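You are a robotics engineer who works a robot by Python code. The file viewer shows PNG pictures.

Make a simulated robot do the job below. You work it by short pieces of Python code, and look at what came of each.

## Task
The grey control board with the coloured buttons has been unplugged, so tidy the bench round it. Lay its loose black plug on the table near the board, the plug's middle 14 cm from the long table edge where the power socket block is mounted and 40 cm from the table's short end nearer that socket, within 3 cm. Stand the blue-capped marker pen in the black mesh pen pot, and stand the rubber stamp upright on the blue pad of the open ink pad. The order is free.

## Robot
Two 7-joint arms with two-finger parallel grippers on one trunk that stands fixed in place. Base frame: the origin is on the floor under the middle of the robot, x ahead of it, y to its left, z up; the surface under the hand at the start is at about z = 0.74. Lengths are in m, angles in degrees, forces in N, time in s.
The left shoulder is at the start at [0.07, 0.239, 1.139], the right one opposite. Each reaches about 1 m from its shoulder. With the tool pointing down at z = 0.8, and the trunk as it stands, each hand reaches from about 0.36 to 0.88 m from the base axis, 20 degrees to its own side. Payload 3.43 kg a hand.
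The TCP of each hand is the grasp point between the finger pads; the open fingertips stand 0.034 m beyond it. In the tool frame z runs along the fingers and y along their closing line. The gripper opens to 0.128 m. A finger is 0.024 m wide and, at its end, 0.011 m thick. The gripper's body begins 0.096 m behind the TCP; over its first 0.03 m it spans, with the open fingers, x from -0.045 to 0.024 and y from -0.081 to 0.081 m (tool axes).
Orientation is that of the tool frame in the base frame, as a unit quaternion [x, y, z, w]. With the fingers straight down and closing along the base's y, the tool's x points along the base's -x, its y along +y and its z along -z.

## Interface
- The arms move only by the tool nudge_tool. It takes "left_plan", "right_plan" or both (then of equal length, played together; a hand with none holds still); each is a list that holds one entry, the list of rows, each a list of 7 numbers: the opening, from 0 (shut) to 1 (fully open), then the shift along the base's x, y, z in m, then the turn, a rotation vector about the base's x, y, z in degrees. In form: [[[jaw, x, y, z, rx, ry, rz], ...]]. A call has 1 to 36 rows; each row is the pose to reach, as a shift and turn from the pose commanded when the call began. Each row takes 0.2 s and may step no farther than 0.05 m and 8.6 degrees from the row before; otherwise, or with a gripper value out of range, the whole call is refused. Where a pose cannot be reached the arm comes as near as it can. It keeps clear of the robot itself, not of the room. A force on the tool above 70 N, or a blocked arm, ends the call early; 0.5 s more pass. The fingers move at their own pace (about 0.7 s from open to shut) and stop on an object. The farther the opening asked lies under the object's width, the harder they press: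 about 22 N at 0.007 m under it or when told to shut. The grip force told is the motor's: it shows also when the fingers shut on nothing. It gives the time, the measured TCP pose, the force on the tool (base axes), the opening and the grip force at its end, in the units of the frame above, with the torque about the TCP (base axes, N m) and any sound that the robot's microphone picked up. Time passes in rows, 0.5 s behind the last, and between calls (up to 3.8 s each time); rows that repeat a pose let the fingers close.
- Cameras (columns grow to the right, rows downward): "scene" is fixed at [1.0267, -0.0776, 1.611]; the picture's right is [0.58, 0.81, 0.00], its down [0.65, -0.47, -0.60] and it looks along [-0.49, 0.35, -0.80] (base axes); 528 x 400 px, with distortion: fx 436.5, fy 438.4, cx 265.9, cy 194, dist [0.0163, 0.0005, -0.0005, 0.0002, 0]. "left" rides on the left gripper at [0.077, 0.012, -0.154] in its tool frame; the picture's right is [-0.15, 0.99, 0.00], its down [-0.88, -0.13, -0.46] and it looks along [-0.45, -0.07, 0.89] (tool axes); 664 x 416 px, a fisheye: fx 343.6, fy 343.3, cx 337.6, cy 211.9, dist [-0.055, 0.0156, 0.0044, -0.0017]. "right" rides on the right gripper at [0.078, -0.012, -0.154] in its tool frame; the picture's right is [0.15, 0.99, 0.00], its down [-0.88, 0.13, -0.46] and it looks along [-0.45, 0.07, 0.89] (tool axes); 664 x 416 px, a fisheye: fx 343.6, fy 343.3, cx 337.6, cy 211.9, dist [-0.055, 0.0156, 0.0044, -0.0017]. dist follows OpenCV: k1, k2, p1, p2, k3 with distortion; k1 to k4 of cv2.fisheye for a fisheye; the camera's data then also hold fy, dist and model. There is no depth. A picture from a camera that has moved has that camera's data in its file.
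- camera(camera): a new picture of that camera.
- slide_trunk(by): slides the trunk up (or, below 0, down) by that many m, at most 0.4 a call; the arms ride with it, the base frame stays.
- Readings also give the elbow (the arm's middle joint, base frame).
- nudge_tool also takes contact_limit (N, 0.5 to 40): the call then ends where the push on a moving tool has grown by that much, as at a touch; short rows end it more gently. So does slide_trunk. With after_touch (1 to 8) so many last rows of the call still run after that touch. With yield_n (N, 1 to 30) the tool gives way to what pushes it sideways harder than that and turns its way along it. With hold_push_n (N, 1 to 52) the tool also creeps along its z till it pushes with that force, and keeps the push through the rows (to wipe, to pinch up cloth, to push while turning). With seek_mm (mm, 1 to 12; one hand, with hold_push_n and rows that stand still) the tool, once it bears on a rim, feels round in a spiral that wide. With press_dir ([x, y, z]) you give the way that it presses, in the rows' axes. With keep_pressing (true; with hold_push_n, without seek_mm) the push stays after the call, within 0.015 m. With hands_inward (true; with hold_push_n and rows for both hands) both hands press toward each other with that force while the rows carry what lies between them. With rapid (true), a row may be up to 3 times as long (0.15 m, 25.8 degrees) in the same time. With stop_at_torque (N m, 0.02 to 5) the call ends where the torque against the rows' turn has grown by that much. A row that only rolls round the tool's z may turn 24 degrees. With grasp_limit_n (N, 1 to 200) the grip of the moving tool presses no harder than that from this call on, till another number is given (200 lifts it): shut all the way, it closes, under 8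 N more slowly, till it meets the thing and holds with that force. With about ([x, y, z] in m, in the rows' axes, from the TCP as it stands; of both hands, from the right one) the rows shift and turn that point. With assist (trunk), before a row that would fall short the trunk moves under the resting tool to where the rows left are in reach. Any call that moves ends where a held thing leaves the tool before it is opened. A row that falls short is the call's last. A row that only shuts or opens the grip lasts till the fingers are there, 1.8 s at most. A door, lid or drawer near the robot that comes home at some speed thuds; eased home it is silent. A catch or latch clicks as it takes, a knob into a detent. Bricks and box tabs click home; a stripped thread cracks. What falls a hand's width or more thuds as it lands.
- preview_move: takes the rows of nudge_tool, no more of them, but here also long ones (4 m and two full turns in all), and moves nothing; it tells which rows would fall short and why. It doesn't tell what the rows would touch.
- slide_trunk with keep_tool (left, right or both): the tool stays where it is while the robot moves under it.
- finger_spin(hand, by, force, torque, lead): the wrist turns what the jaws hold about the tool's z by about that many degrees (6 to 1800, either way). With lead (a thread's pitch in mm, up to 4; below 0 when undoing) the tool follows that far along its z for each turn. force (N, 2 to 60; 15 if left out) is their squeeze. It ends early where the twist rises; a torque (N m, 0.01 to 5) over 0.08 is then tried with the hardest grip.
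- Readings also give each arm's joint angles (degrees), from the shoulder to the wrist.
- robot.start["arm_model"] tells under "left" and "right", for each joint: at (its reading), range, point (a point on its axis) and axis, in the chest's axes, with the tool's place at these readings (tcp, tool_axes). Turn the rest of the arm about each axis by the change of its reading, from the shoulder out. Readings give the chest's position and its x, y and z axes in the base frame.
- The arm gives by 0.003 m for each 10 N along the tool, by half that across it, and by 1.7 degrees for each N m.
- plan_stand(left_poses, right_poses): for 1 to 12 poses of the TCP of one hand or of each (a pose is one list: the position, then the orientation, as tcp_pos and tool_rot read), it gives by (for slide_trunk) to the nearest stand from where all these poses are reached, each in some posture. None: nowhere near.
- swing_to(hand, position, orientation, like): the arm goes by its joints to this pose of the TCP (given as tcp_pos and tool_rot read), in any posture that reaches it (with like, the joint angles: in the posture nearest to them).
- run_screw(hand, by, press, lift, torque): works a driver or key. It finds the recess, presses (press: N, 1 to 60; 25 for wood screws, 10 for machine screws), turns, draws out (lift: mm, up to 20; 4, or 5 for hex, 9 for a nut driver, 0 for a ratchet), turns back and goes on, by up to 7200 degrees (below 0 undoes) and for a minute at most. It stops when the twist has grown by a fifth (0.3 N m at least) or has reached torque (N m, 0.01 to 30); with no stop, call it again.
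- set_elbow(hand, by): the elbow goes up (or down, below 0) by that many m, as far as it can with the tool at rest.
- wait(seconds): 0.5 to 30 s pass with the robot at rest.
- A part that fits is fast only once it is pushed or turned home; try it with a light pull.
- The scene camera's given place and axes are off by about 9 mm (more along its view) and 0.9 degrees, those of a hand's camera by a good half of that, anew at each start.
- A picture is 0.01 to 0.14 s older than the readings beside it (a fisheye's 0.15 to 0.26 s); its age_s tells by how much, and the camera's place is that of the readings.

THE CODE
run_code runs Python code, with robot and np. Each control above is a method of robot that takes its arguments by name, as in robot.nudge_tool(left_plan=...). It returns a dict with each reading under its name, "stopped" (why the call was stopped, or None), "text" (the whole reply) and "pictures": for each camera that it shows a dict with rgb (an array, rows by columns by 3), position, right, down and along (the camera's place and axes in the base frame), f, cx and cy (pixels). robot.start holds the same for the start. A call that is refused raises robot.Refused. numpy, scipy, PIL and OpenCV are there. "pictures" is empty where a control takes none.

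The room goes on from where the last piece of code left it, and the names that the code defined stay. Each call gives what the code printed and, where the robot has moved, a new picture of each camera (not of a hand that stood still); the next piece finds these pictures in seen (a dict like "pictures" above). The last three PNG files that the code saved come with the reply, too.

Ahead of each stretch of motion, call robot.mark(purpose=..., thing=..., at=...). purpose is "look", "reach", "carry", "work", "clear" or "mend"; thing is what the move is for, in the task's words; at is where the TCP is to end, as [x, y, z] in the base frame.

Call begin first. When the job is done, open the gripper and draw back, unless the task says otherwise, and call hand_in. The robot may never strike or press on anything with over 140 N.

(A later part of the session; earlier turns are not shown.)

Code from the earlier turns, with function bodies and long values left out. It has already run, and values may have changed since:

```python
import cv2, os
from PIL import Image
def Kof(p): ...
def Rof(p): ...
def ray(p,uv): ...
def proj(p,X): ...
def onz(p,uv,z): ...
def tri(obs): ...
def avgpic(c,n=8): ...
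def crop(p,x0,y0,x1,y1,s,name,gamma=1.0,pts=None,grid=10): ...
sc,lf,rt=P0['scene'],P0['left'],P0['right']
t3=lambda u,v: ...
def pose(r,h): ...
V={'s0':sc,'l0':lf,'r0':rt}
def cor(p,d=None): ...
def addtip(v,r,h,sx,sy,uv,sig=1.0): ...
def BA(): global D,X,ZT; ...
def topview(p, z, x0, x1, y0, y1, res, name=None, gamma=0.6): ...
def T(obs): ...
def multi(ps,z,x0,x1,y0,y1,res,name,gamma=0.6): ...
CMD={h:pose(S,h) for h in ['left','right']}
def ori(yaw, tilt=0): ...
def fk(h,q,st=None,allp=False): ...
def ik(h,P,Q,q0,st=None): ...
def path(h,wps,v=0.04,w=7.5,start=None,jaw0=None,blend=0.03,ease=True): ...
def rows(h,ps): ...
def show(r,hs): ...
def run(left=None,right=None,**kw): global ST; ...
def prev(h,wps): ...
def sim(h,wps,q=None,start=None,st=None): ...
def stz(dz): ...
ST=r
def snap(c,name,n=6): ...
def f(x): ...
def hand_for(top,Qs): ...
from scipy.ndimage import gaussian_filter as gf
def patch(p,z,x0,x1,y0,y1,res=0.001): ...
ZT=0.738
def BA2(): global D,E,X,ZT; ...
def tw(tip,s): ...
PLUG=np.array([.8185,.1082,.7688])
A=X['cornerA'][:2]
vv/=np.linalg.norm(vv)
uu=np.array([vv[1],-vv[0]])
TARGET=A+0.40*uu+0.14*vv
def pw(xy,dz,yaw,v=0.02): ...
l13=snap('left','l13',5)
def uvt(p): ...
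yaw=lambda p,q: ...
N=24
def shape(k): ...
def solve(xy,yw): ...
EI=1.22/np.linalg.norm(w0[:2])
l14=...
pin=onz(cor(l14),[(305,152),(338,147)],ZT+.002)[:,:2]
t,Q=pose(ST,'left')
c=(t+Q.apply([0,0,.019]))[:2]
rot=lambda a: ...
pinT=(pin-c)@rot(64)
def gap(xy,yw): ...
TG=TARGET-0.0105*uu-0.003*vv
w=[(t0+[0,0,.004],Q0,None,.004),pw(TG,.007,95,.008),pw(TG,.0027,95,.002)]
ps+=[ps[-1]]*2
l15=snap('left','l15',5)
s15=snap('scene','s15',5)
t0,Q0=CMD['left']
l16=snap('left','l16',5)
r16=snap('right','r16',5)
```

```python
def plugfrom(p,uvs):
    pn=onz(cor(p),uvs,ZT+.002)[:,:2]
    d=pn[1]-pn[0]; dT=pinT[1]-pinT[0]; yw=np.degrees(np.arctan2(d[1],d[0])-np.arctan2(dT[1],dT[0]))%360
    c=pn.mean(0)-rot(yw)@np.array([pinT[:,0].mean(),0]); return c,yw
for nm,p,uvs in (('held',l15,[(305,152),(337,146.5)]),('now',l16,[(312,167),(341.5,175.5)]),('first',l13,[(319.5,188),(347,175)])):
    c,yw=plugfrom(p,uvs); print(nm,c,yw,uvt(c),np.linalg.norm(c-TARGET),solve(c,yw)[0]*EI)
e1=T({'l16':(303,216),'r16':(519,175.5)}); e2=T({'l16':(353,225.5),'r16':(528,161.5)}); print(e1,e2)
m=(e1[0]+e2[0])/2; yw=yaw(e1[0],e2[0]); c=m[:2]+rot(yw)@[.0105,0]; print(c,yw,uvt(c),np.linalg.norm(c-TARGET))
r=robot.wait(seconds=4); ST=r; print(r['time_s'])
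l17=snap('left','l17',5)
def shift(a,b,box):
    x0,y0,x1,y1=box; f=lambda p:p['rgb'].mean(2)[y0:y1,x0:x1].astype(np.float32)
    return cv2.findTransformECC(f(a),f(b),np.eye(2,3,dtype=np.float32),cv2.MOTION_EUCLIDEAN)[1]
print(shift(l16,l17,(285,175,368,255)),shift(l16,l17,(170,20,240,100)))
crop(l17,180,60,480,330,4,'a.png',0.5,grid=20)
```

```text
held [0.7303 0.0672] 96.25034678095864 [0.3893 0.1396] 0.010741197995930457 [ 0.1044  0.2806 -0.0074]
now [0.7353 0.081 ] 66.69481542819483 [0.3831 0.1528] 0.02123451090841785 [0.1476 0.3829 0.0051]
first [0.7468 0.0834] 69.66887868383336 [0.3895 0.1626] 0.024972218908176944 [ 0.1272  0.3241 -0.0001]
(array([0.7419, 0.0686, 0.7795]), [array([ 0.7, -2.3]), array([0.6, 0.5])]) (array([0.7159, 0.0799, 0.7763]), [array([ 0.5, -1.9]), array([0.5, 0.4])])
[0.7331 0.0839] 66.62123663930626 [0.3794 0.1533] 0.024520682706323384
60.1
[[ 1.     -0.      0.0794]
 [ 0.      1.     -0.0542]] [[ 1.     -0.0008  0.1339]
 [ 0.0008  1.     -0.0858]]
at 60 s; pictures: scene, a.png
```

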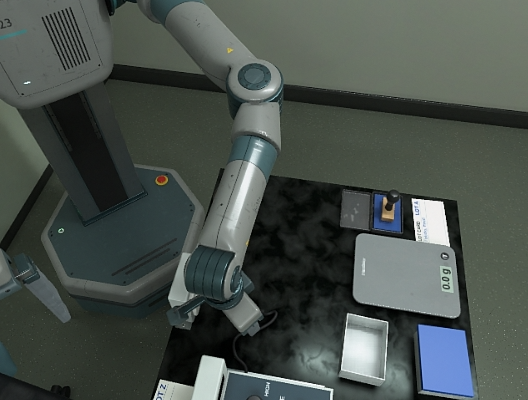

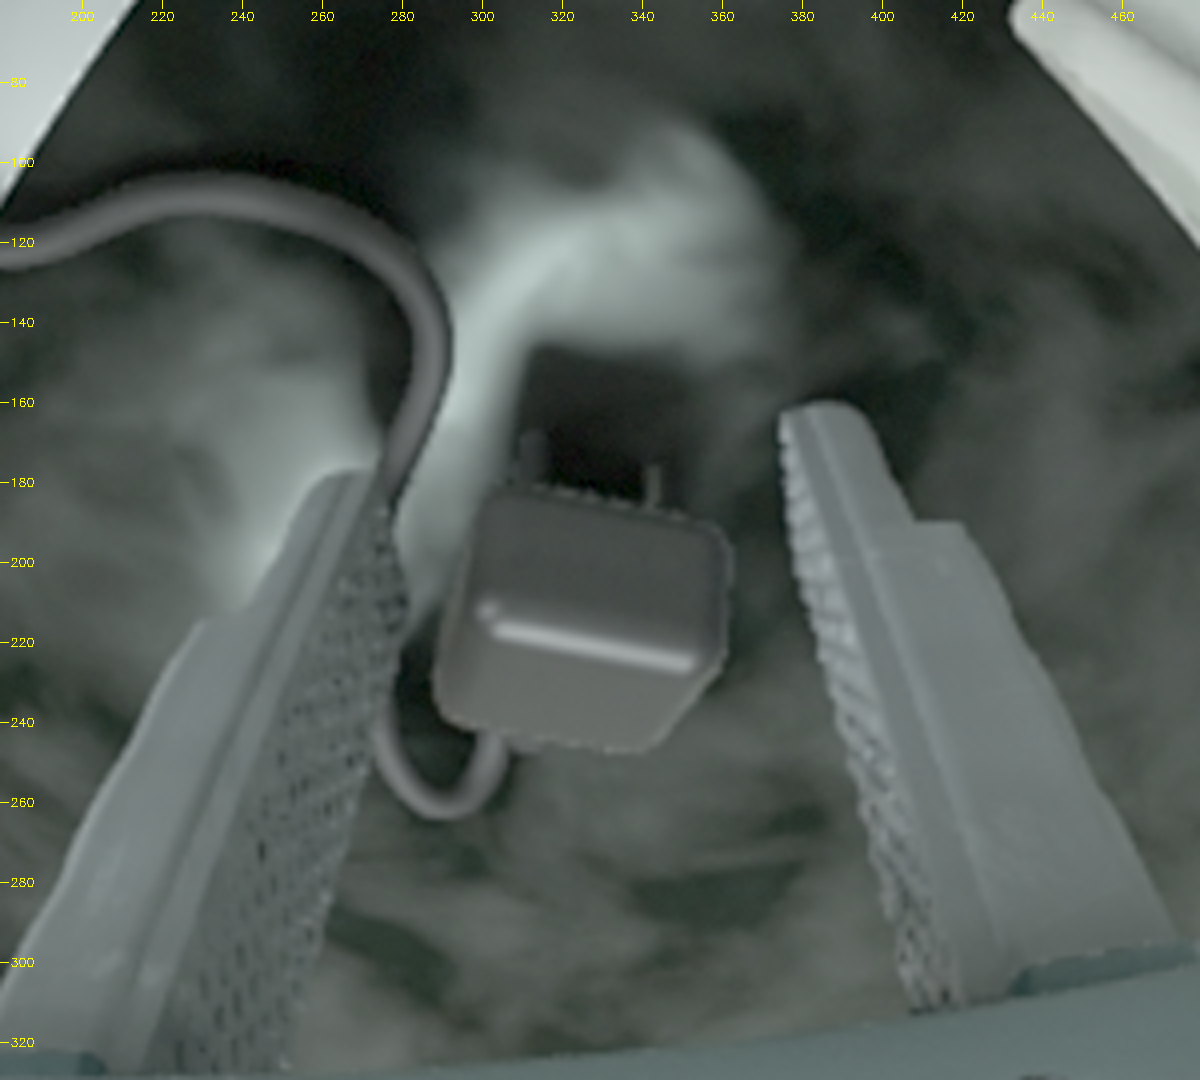

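```python
from scipy.interpolate import RegularGridInterpolator as RGI
gx=np.linspace(.70,.77,8); gy=np.linspace(.04,.10,7); gw=np.linspace(40,120,9)
Wg=np.array([[[solve(np.array([x,y]),w_)[0]*EI for w_ in gw] for y in gy] for x in gx]); WF=RGI((gx,gy,gw),Wg,bounds_error=False,fill_value=None)
def slide(x,F0,cx,rho):
    x=np.array(x,float)
    for i in range(400):
        w_=WF(x)[0]; rc=rot(x[2])@[cx,0]; tau=w_[2]-(rc[0]*w_[1]-rc[1]*w_[0])
        m=np.sqrt(w_[0]**2+w_[1]**2+(tau/rho)**2)
        if m<=F0*1.002: break
        st_=min(0.0005,(m-F0)*0.005); vc=w_[:2]/m*st_; om=tau/rho**2/m*st_
        x[:2]+=vc-om*np.array([-rc[1],rc[0]]); x[2]+=np.degrees(om)
    return x
data=[([.7387,.061,50],[.7472,.0828,67]),([.7303,.0672,96],[.735,.0815,67])]
res=[]
for F0 in (.2,.27,.35,.42):
    for cx in (-.01,0,.01):
        for rho in (.008,.014,.022):
            o=[slide(a,F0,cx,rho) for a,b in data]; res.append((sum(np.sum(((x-b)*[1e3,1e3,.3])**2) for x,(a,b) in zip(o,data)),F0,cx,rho,o))
res.sort(key=lambda r:r[0])
for r_ in res[:5]:
    print(r_)
    F0,cx,rho=r_[1:4]; best=[]
    G=np.stack(np.meshgrid(np.arange(.71,.76,.001),np.arange(.05,.095,.001),np.arange(50,115,2.),indexing='ij'),-1).reshape(-1,3); W=WF(G)
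    tau=W[:,2]-cx*(np.cos(np.radians(G[:,2]))*W[:,1]-np.sin(np.radians(G[:,2]))*W[:,0]); ok=np.sqrt(W[:,0]**2+W[:,1]**2+(tau/rho)**2)<F0
    d=np.linalg.norm(G[ok,:2]-TARGET,axis=1); print('  closest resting pose',G[ok][d.argmin()],d.min())
multi([V['l15'],V['l17']],0.7415,0.69,0.85,-0.02,0.15,0.00025,'a.png',0.5)
```

```text
(np.float64(36.84209518848594), 0.27, 0.01, 0.022, [array([ 0.7479,  0.0876, 67.8425]), array([ 0.7369,  0.0844, 70.8527])])
  closest resting pose [ 0.733  0.084 70.   ] 0.024620377983413353
(np.float64(54.9618593668463), 0.27, 0.01, 0.014, [array([ 0.7473,  0.0888, 64.6854]), array([ 0.7362,  0.0856, 67.9833])])
  closest resting pose [ 0.732  0.085 68.   ] 0.02582099499292754
(np.float64(66.87041943673576), 0.27, 0.01, 0.008, [array([ 0.7467,  0.0893, 63.3999]), array([ 0.736 ,  0.0862, 66.8046])])
  closest resting pose [ 0.738  0.087 66.   ] 0.027061607877114622
(np.float64(82.72511798923314), 0.35, 0, 0.008, [array([ 0.7413,  0.0806, 73.4669]), array([ 0.733 ,  0.0764, 76.976 ])])
  closest resting pose [ 0.73   0.075 78.   ] 0.01715774262743778
(np.float64(94.35491304700707), 0.35, -0.01, 0.008, [array([ 0.7389,  0.0801, 73.3196]), array([ 0.7378,  0.0797, 73.5426])])
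  closest resting pose [ 0.73   0.076 76.   ] 0.01804188362289589
at 60 s; pictures: a.png
```

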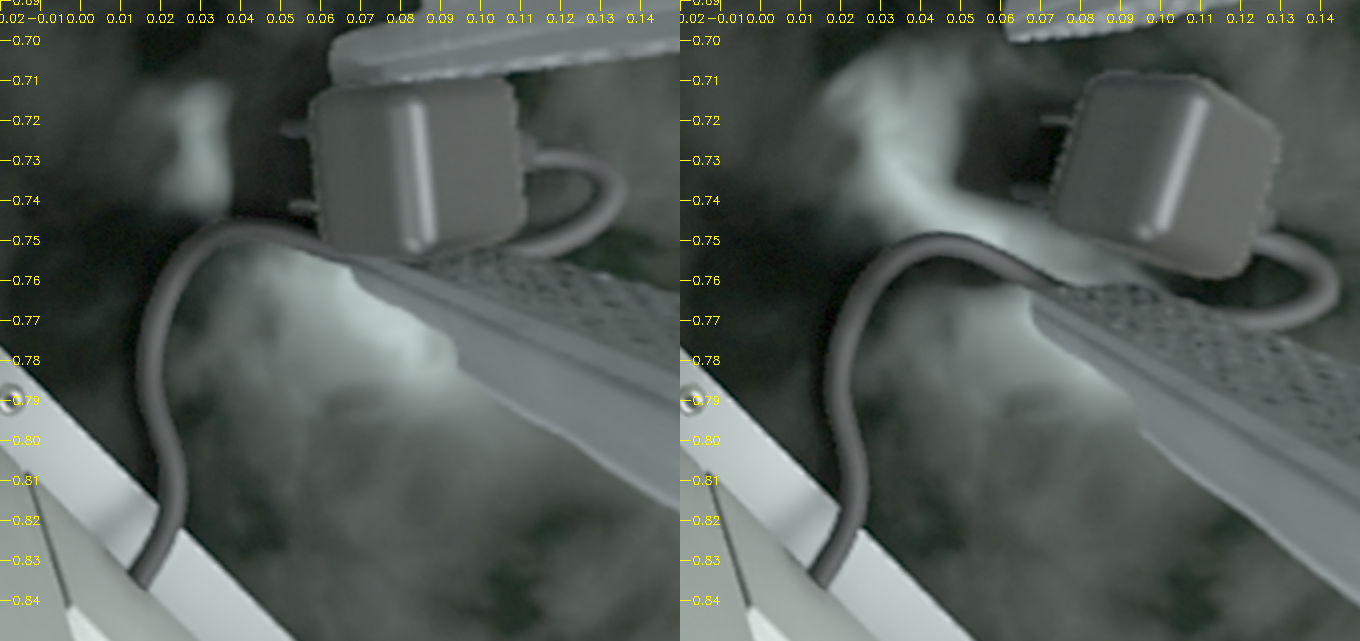

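```python
t0,Q0=CMD['left']
END=np.array([.68,.20,.98]); QE=ori(60,5)
robot.mark(purpose='clear',thing='black plug',at=END.tolist())
r=run(left=path('left',[(t0+[0,-.003,.075],Q0,0.47,0.022),(END,QE,1.0)]))
l18=snap('left','l18',6); s18=snap('scene','s18',8); r18=snap('right','r18',8)
crop(s18,140,140,490,400,4,'a.png',0.6,grid=50); crop(s18,225,295,290,350,16,'b.png',0.5,grid=5); crop(r18,490,145,550,205,16,'c.png',0.5,grid=5)
```

```text
t 62.7 stopped None chest [0.0066, -0.0008, 1.1394]
left {'tcp_pos': [0.681, 0.2036, 0.981], 'tool_rot': [-0.499, 0.865, 0.02, 0.038], 'contact_force': [0.5, -0.3, -0.7], 'torque': [0.0, 0.03, -0.01], 'grip_width': 0.1276, 'grasp_force': 0.0, 'joint angles': [97.3, 32.5, -89.5, 87.6, 91.1, -96.5, 114.9], 'elbow': [0.4448, 0.4426, 1.1874]}
["left joints allow a turn about the tool's z of: [280.0, -50.0]"]
at 63 s; pictures: scene, left, a.png, b.png, c.png
```

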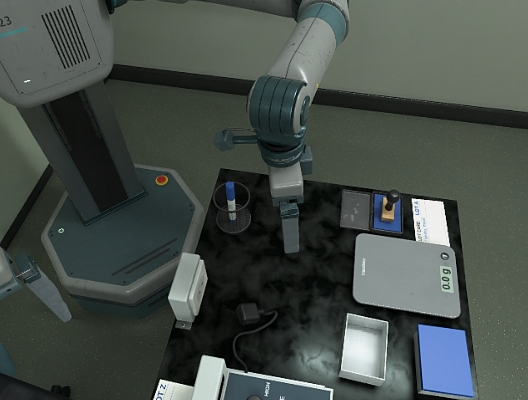

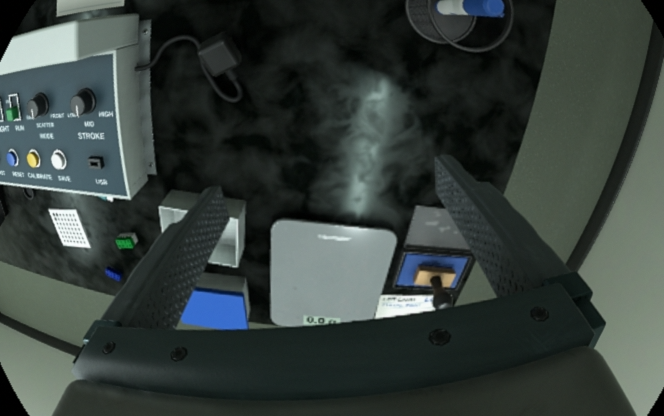

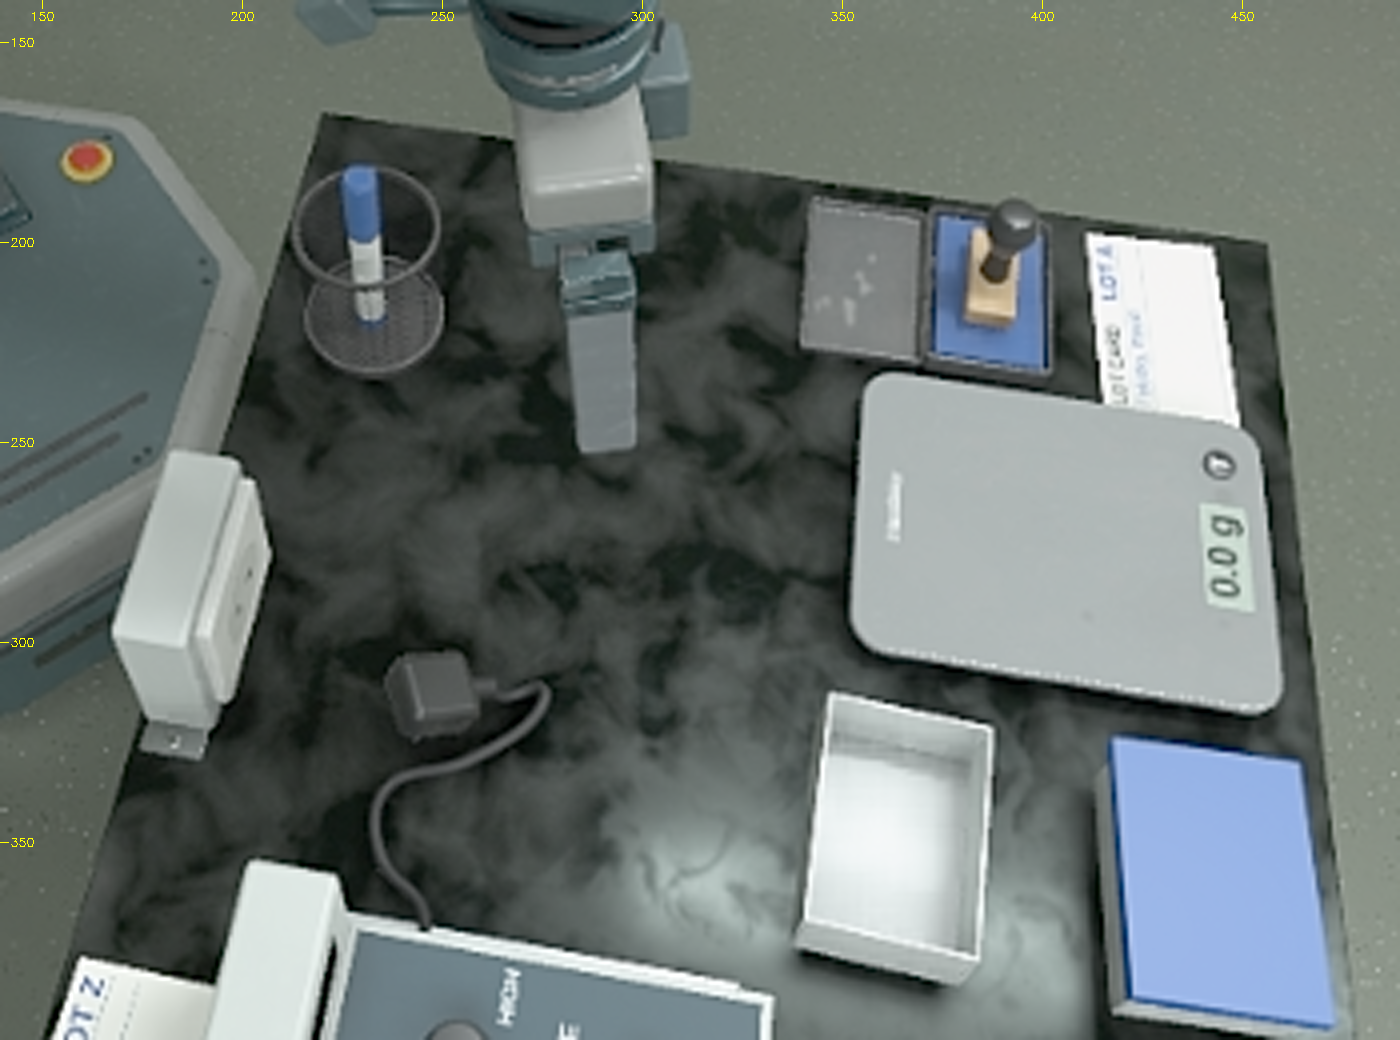

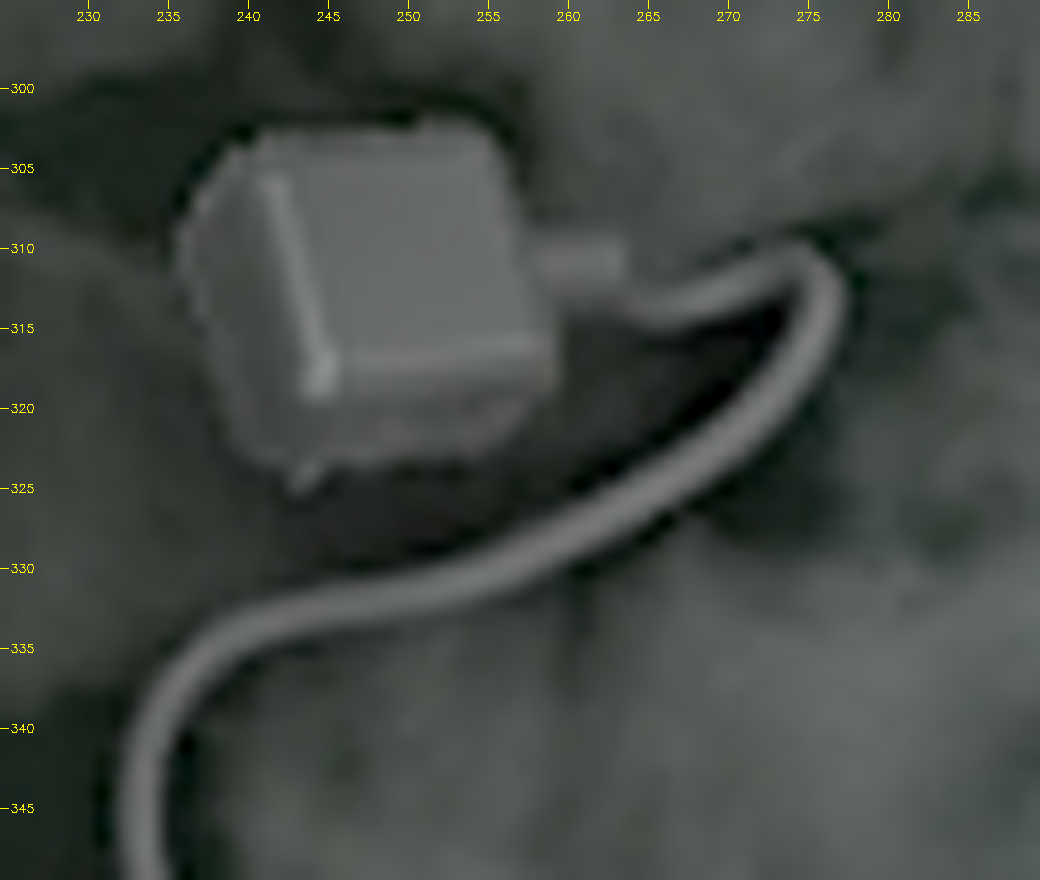

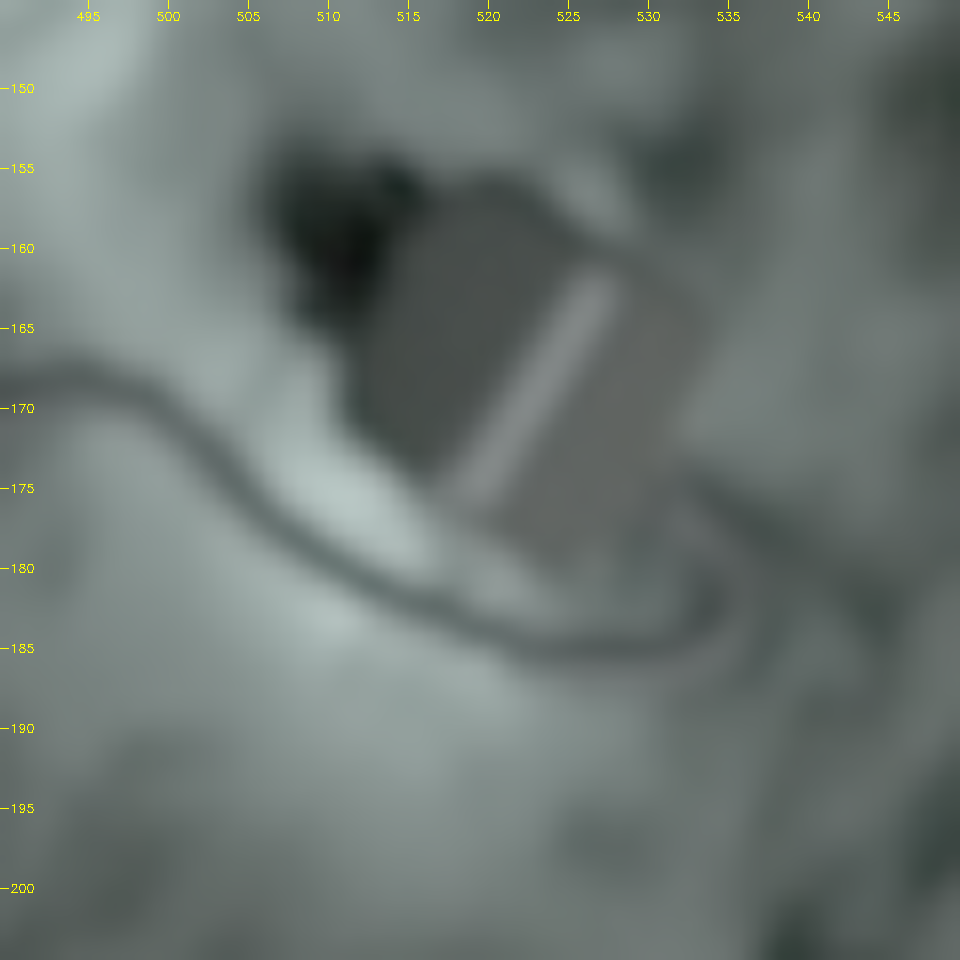

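```python
from scipy.ndimage import map_coordinates
c,err=T({'s18':(247.5,312.9),'r18':(522.6,167.7),'l18':(219,54.5)}); print(c,err,uvt(c),np.linalg.norm(c[:2]-TARGET))
c2=onz(cor(s18),(247.5,312.9),PLUG[2]); print(c2,uvt(c2),np.linalg.norm(c2[:2]-TARGET))
g=s18['rgb'].mean(2); ss=np.linspace(-.012,.012,97)
def edge(p0,d):
    W=np.c_[p0+ss[:,None]*d,np.full(len(ss),ZT)]; uv=proj(cor(s18),W); a=map_coordinates(g,[uv[:,1],uv[:,0]],order=3); return ss[np.argmin(np.gradient(gf(a,3)))].round(4)
print('long edge offsets',[edge(A+u_*uu,vv) for u_ in(.03,.15,.2,.46,.5)],'short end offsets',[edge(A+v_*vv,uu) for v_ in(.03,.08,.27,.5,.58)])
d=np.abs(s18['rgb']/s18['rgb'][200:300,480:].mean()-sc['rgb']/sc['rgb'][200:300,480:].mean()).mean(2)
Image.fromarray(np.clip(d*250,0,255).astype(np.uint8)).resize((1056,800)).save('a.png')
crop(l18,0,0,300,220,4,'b.png',0.6,grid=20); crop(rt,230,190,450,320,5,'c.png',0.7,grid=20)
```

```text
[0.7314 0.079  0.7668] [array([0.3, 0.2]), array([0.2, 0.2]), array([ 0.2, -0.8])] [0.3817 0.1487] 0.020224437296349648
[0.7315 0.0784 0.7688] [0.3822 0.1483] 0.01962859338917385
long edge offsets [np.float64(-0.0003), np.float64(-0.0015), np.float64(-0.001), np.float64(-0.0015), np.float64(-0.0017)] short end offsets [np.float64(-0.0005), np.float64(-0.0017), np.float64(-0.0012), np.float64(0.0005), np.float64(0.0017)]
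at 63 s; pictures: a.png, b.png, c.png
```

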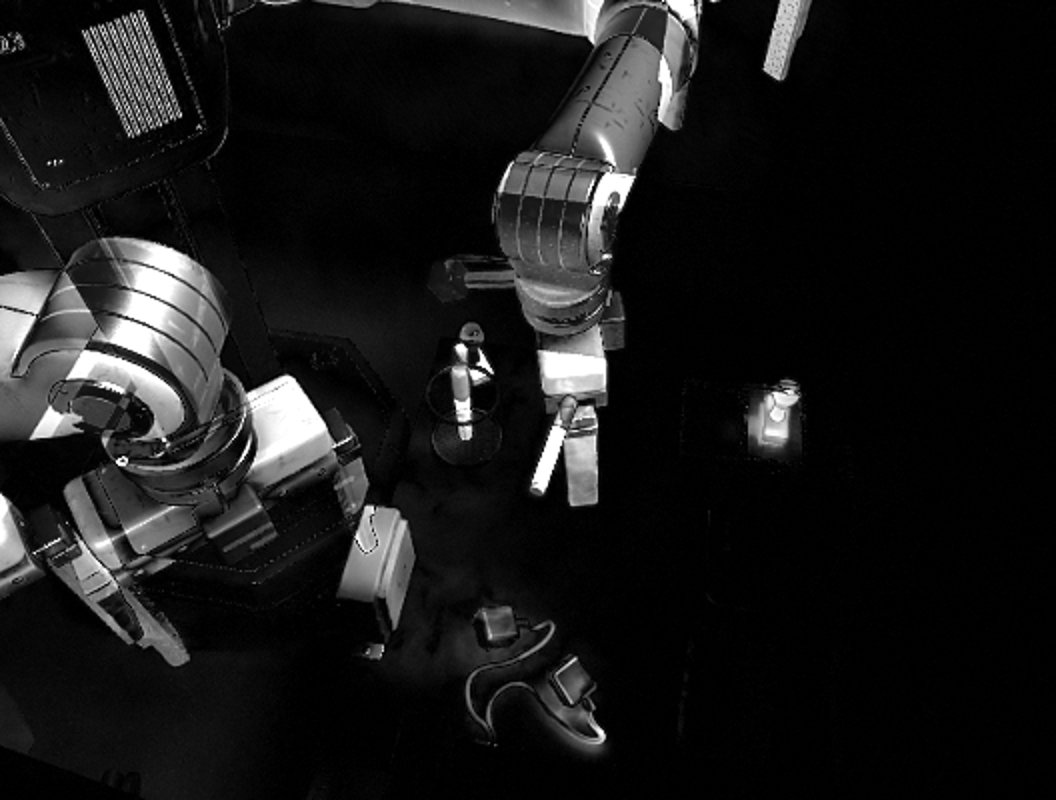

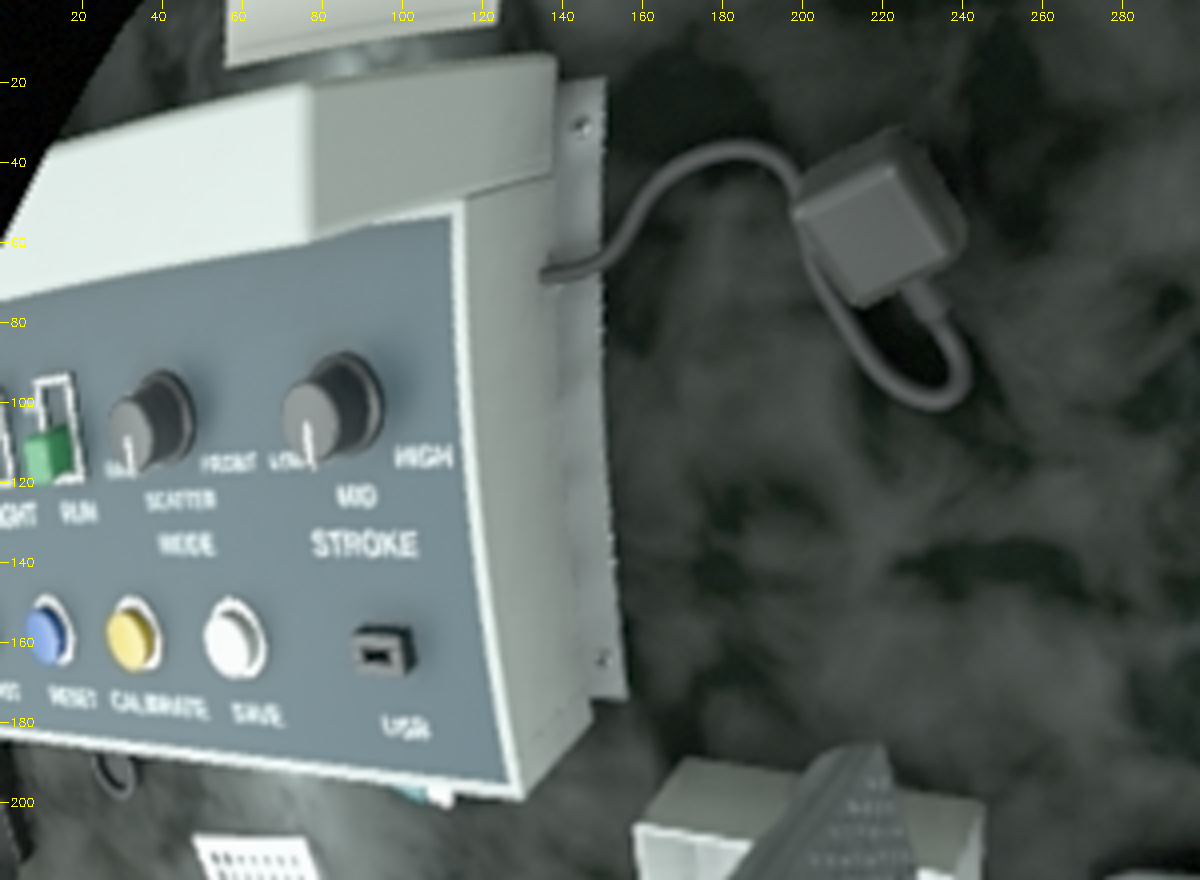

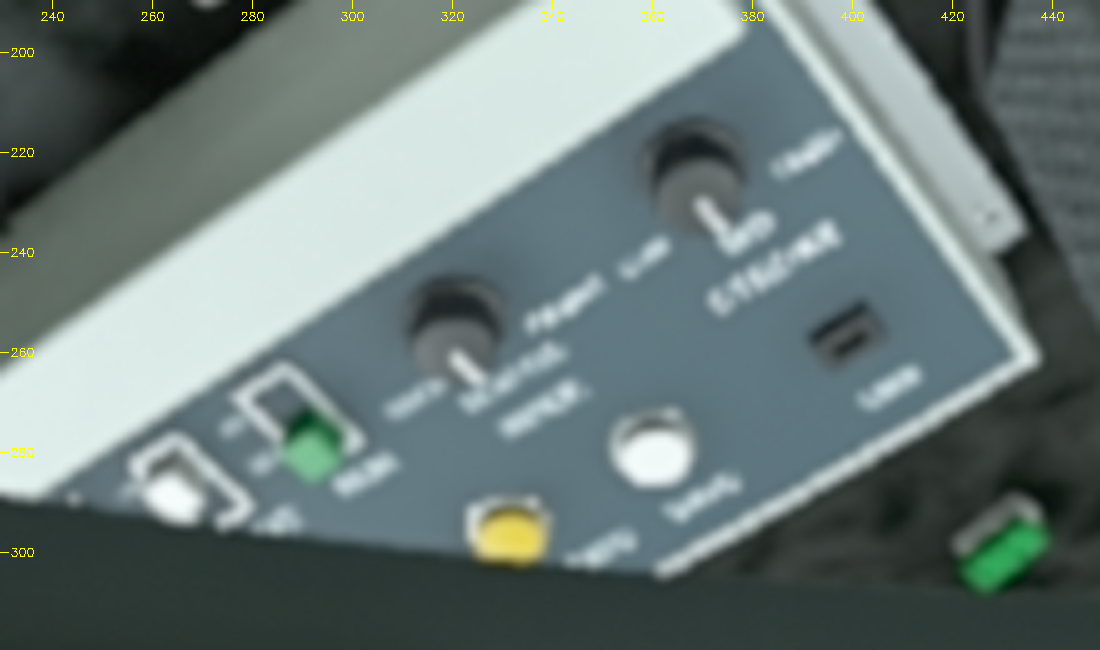

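Request:
hand_in()

```text
Handed in.
```

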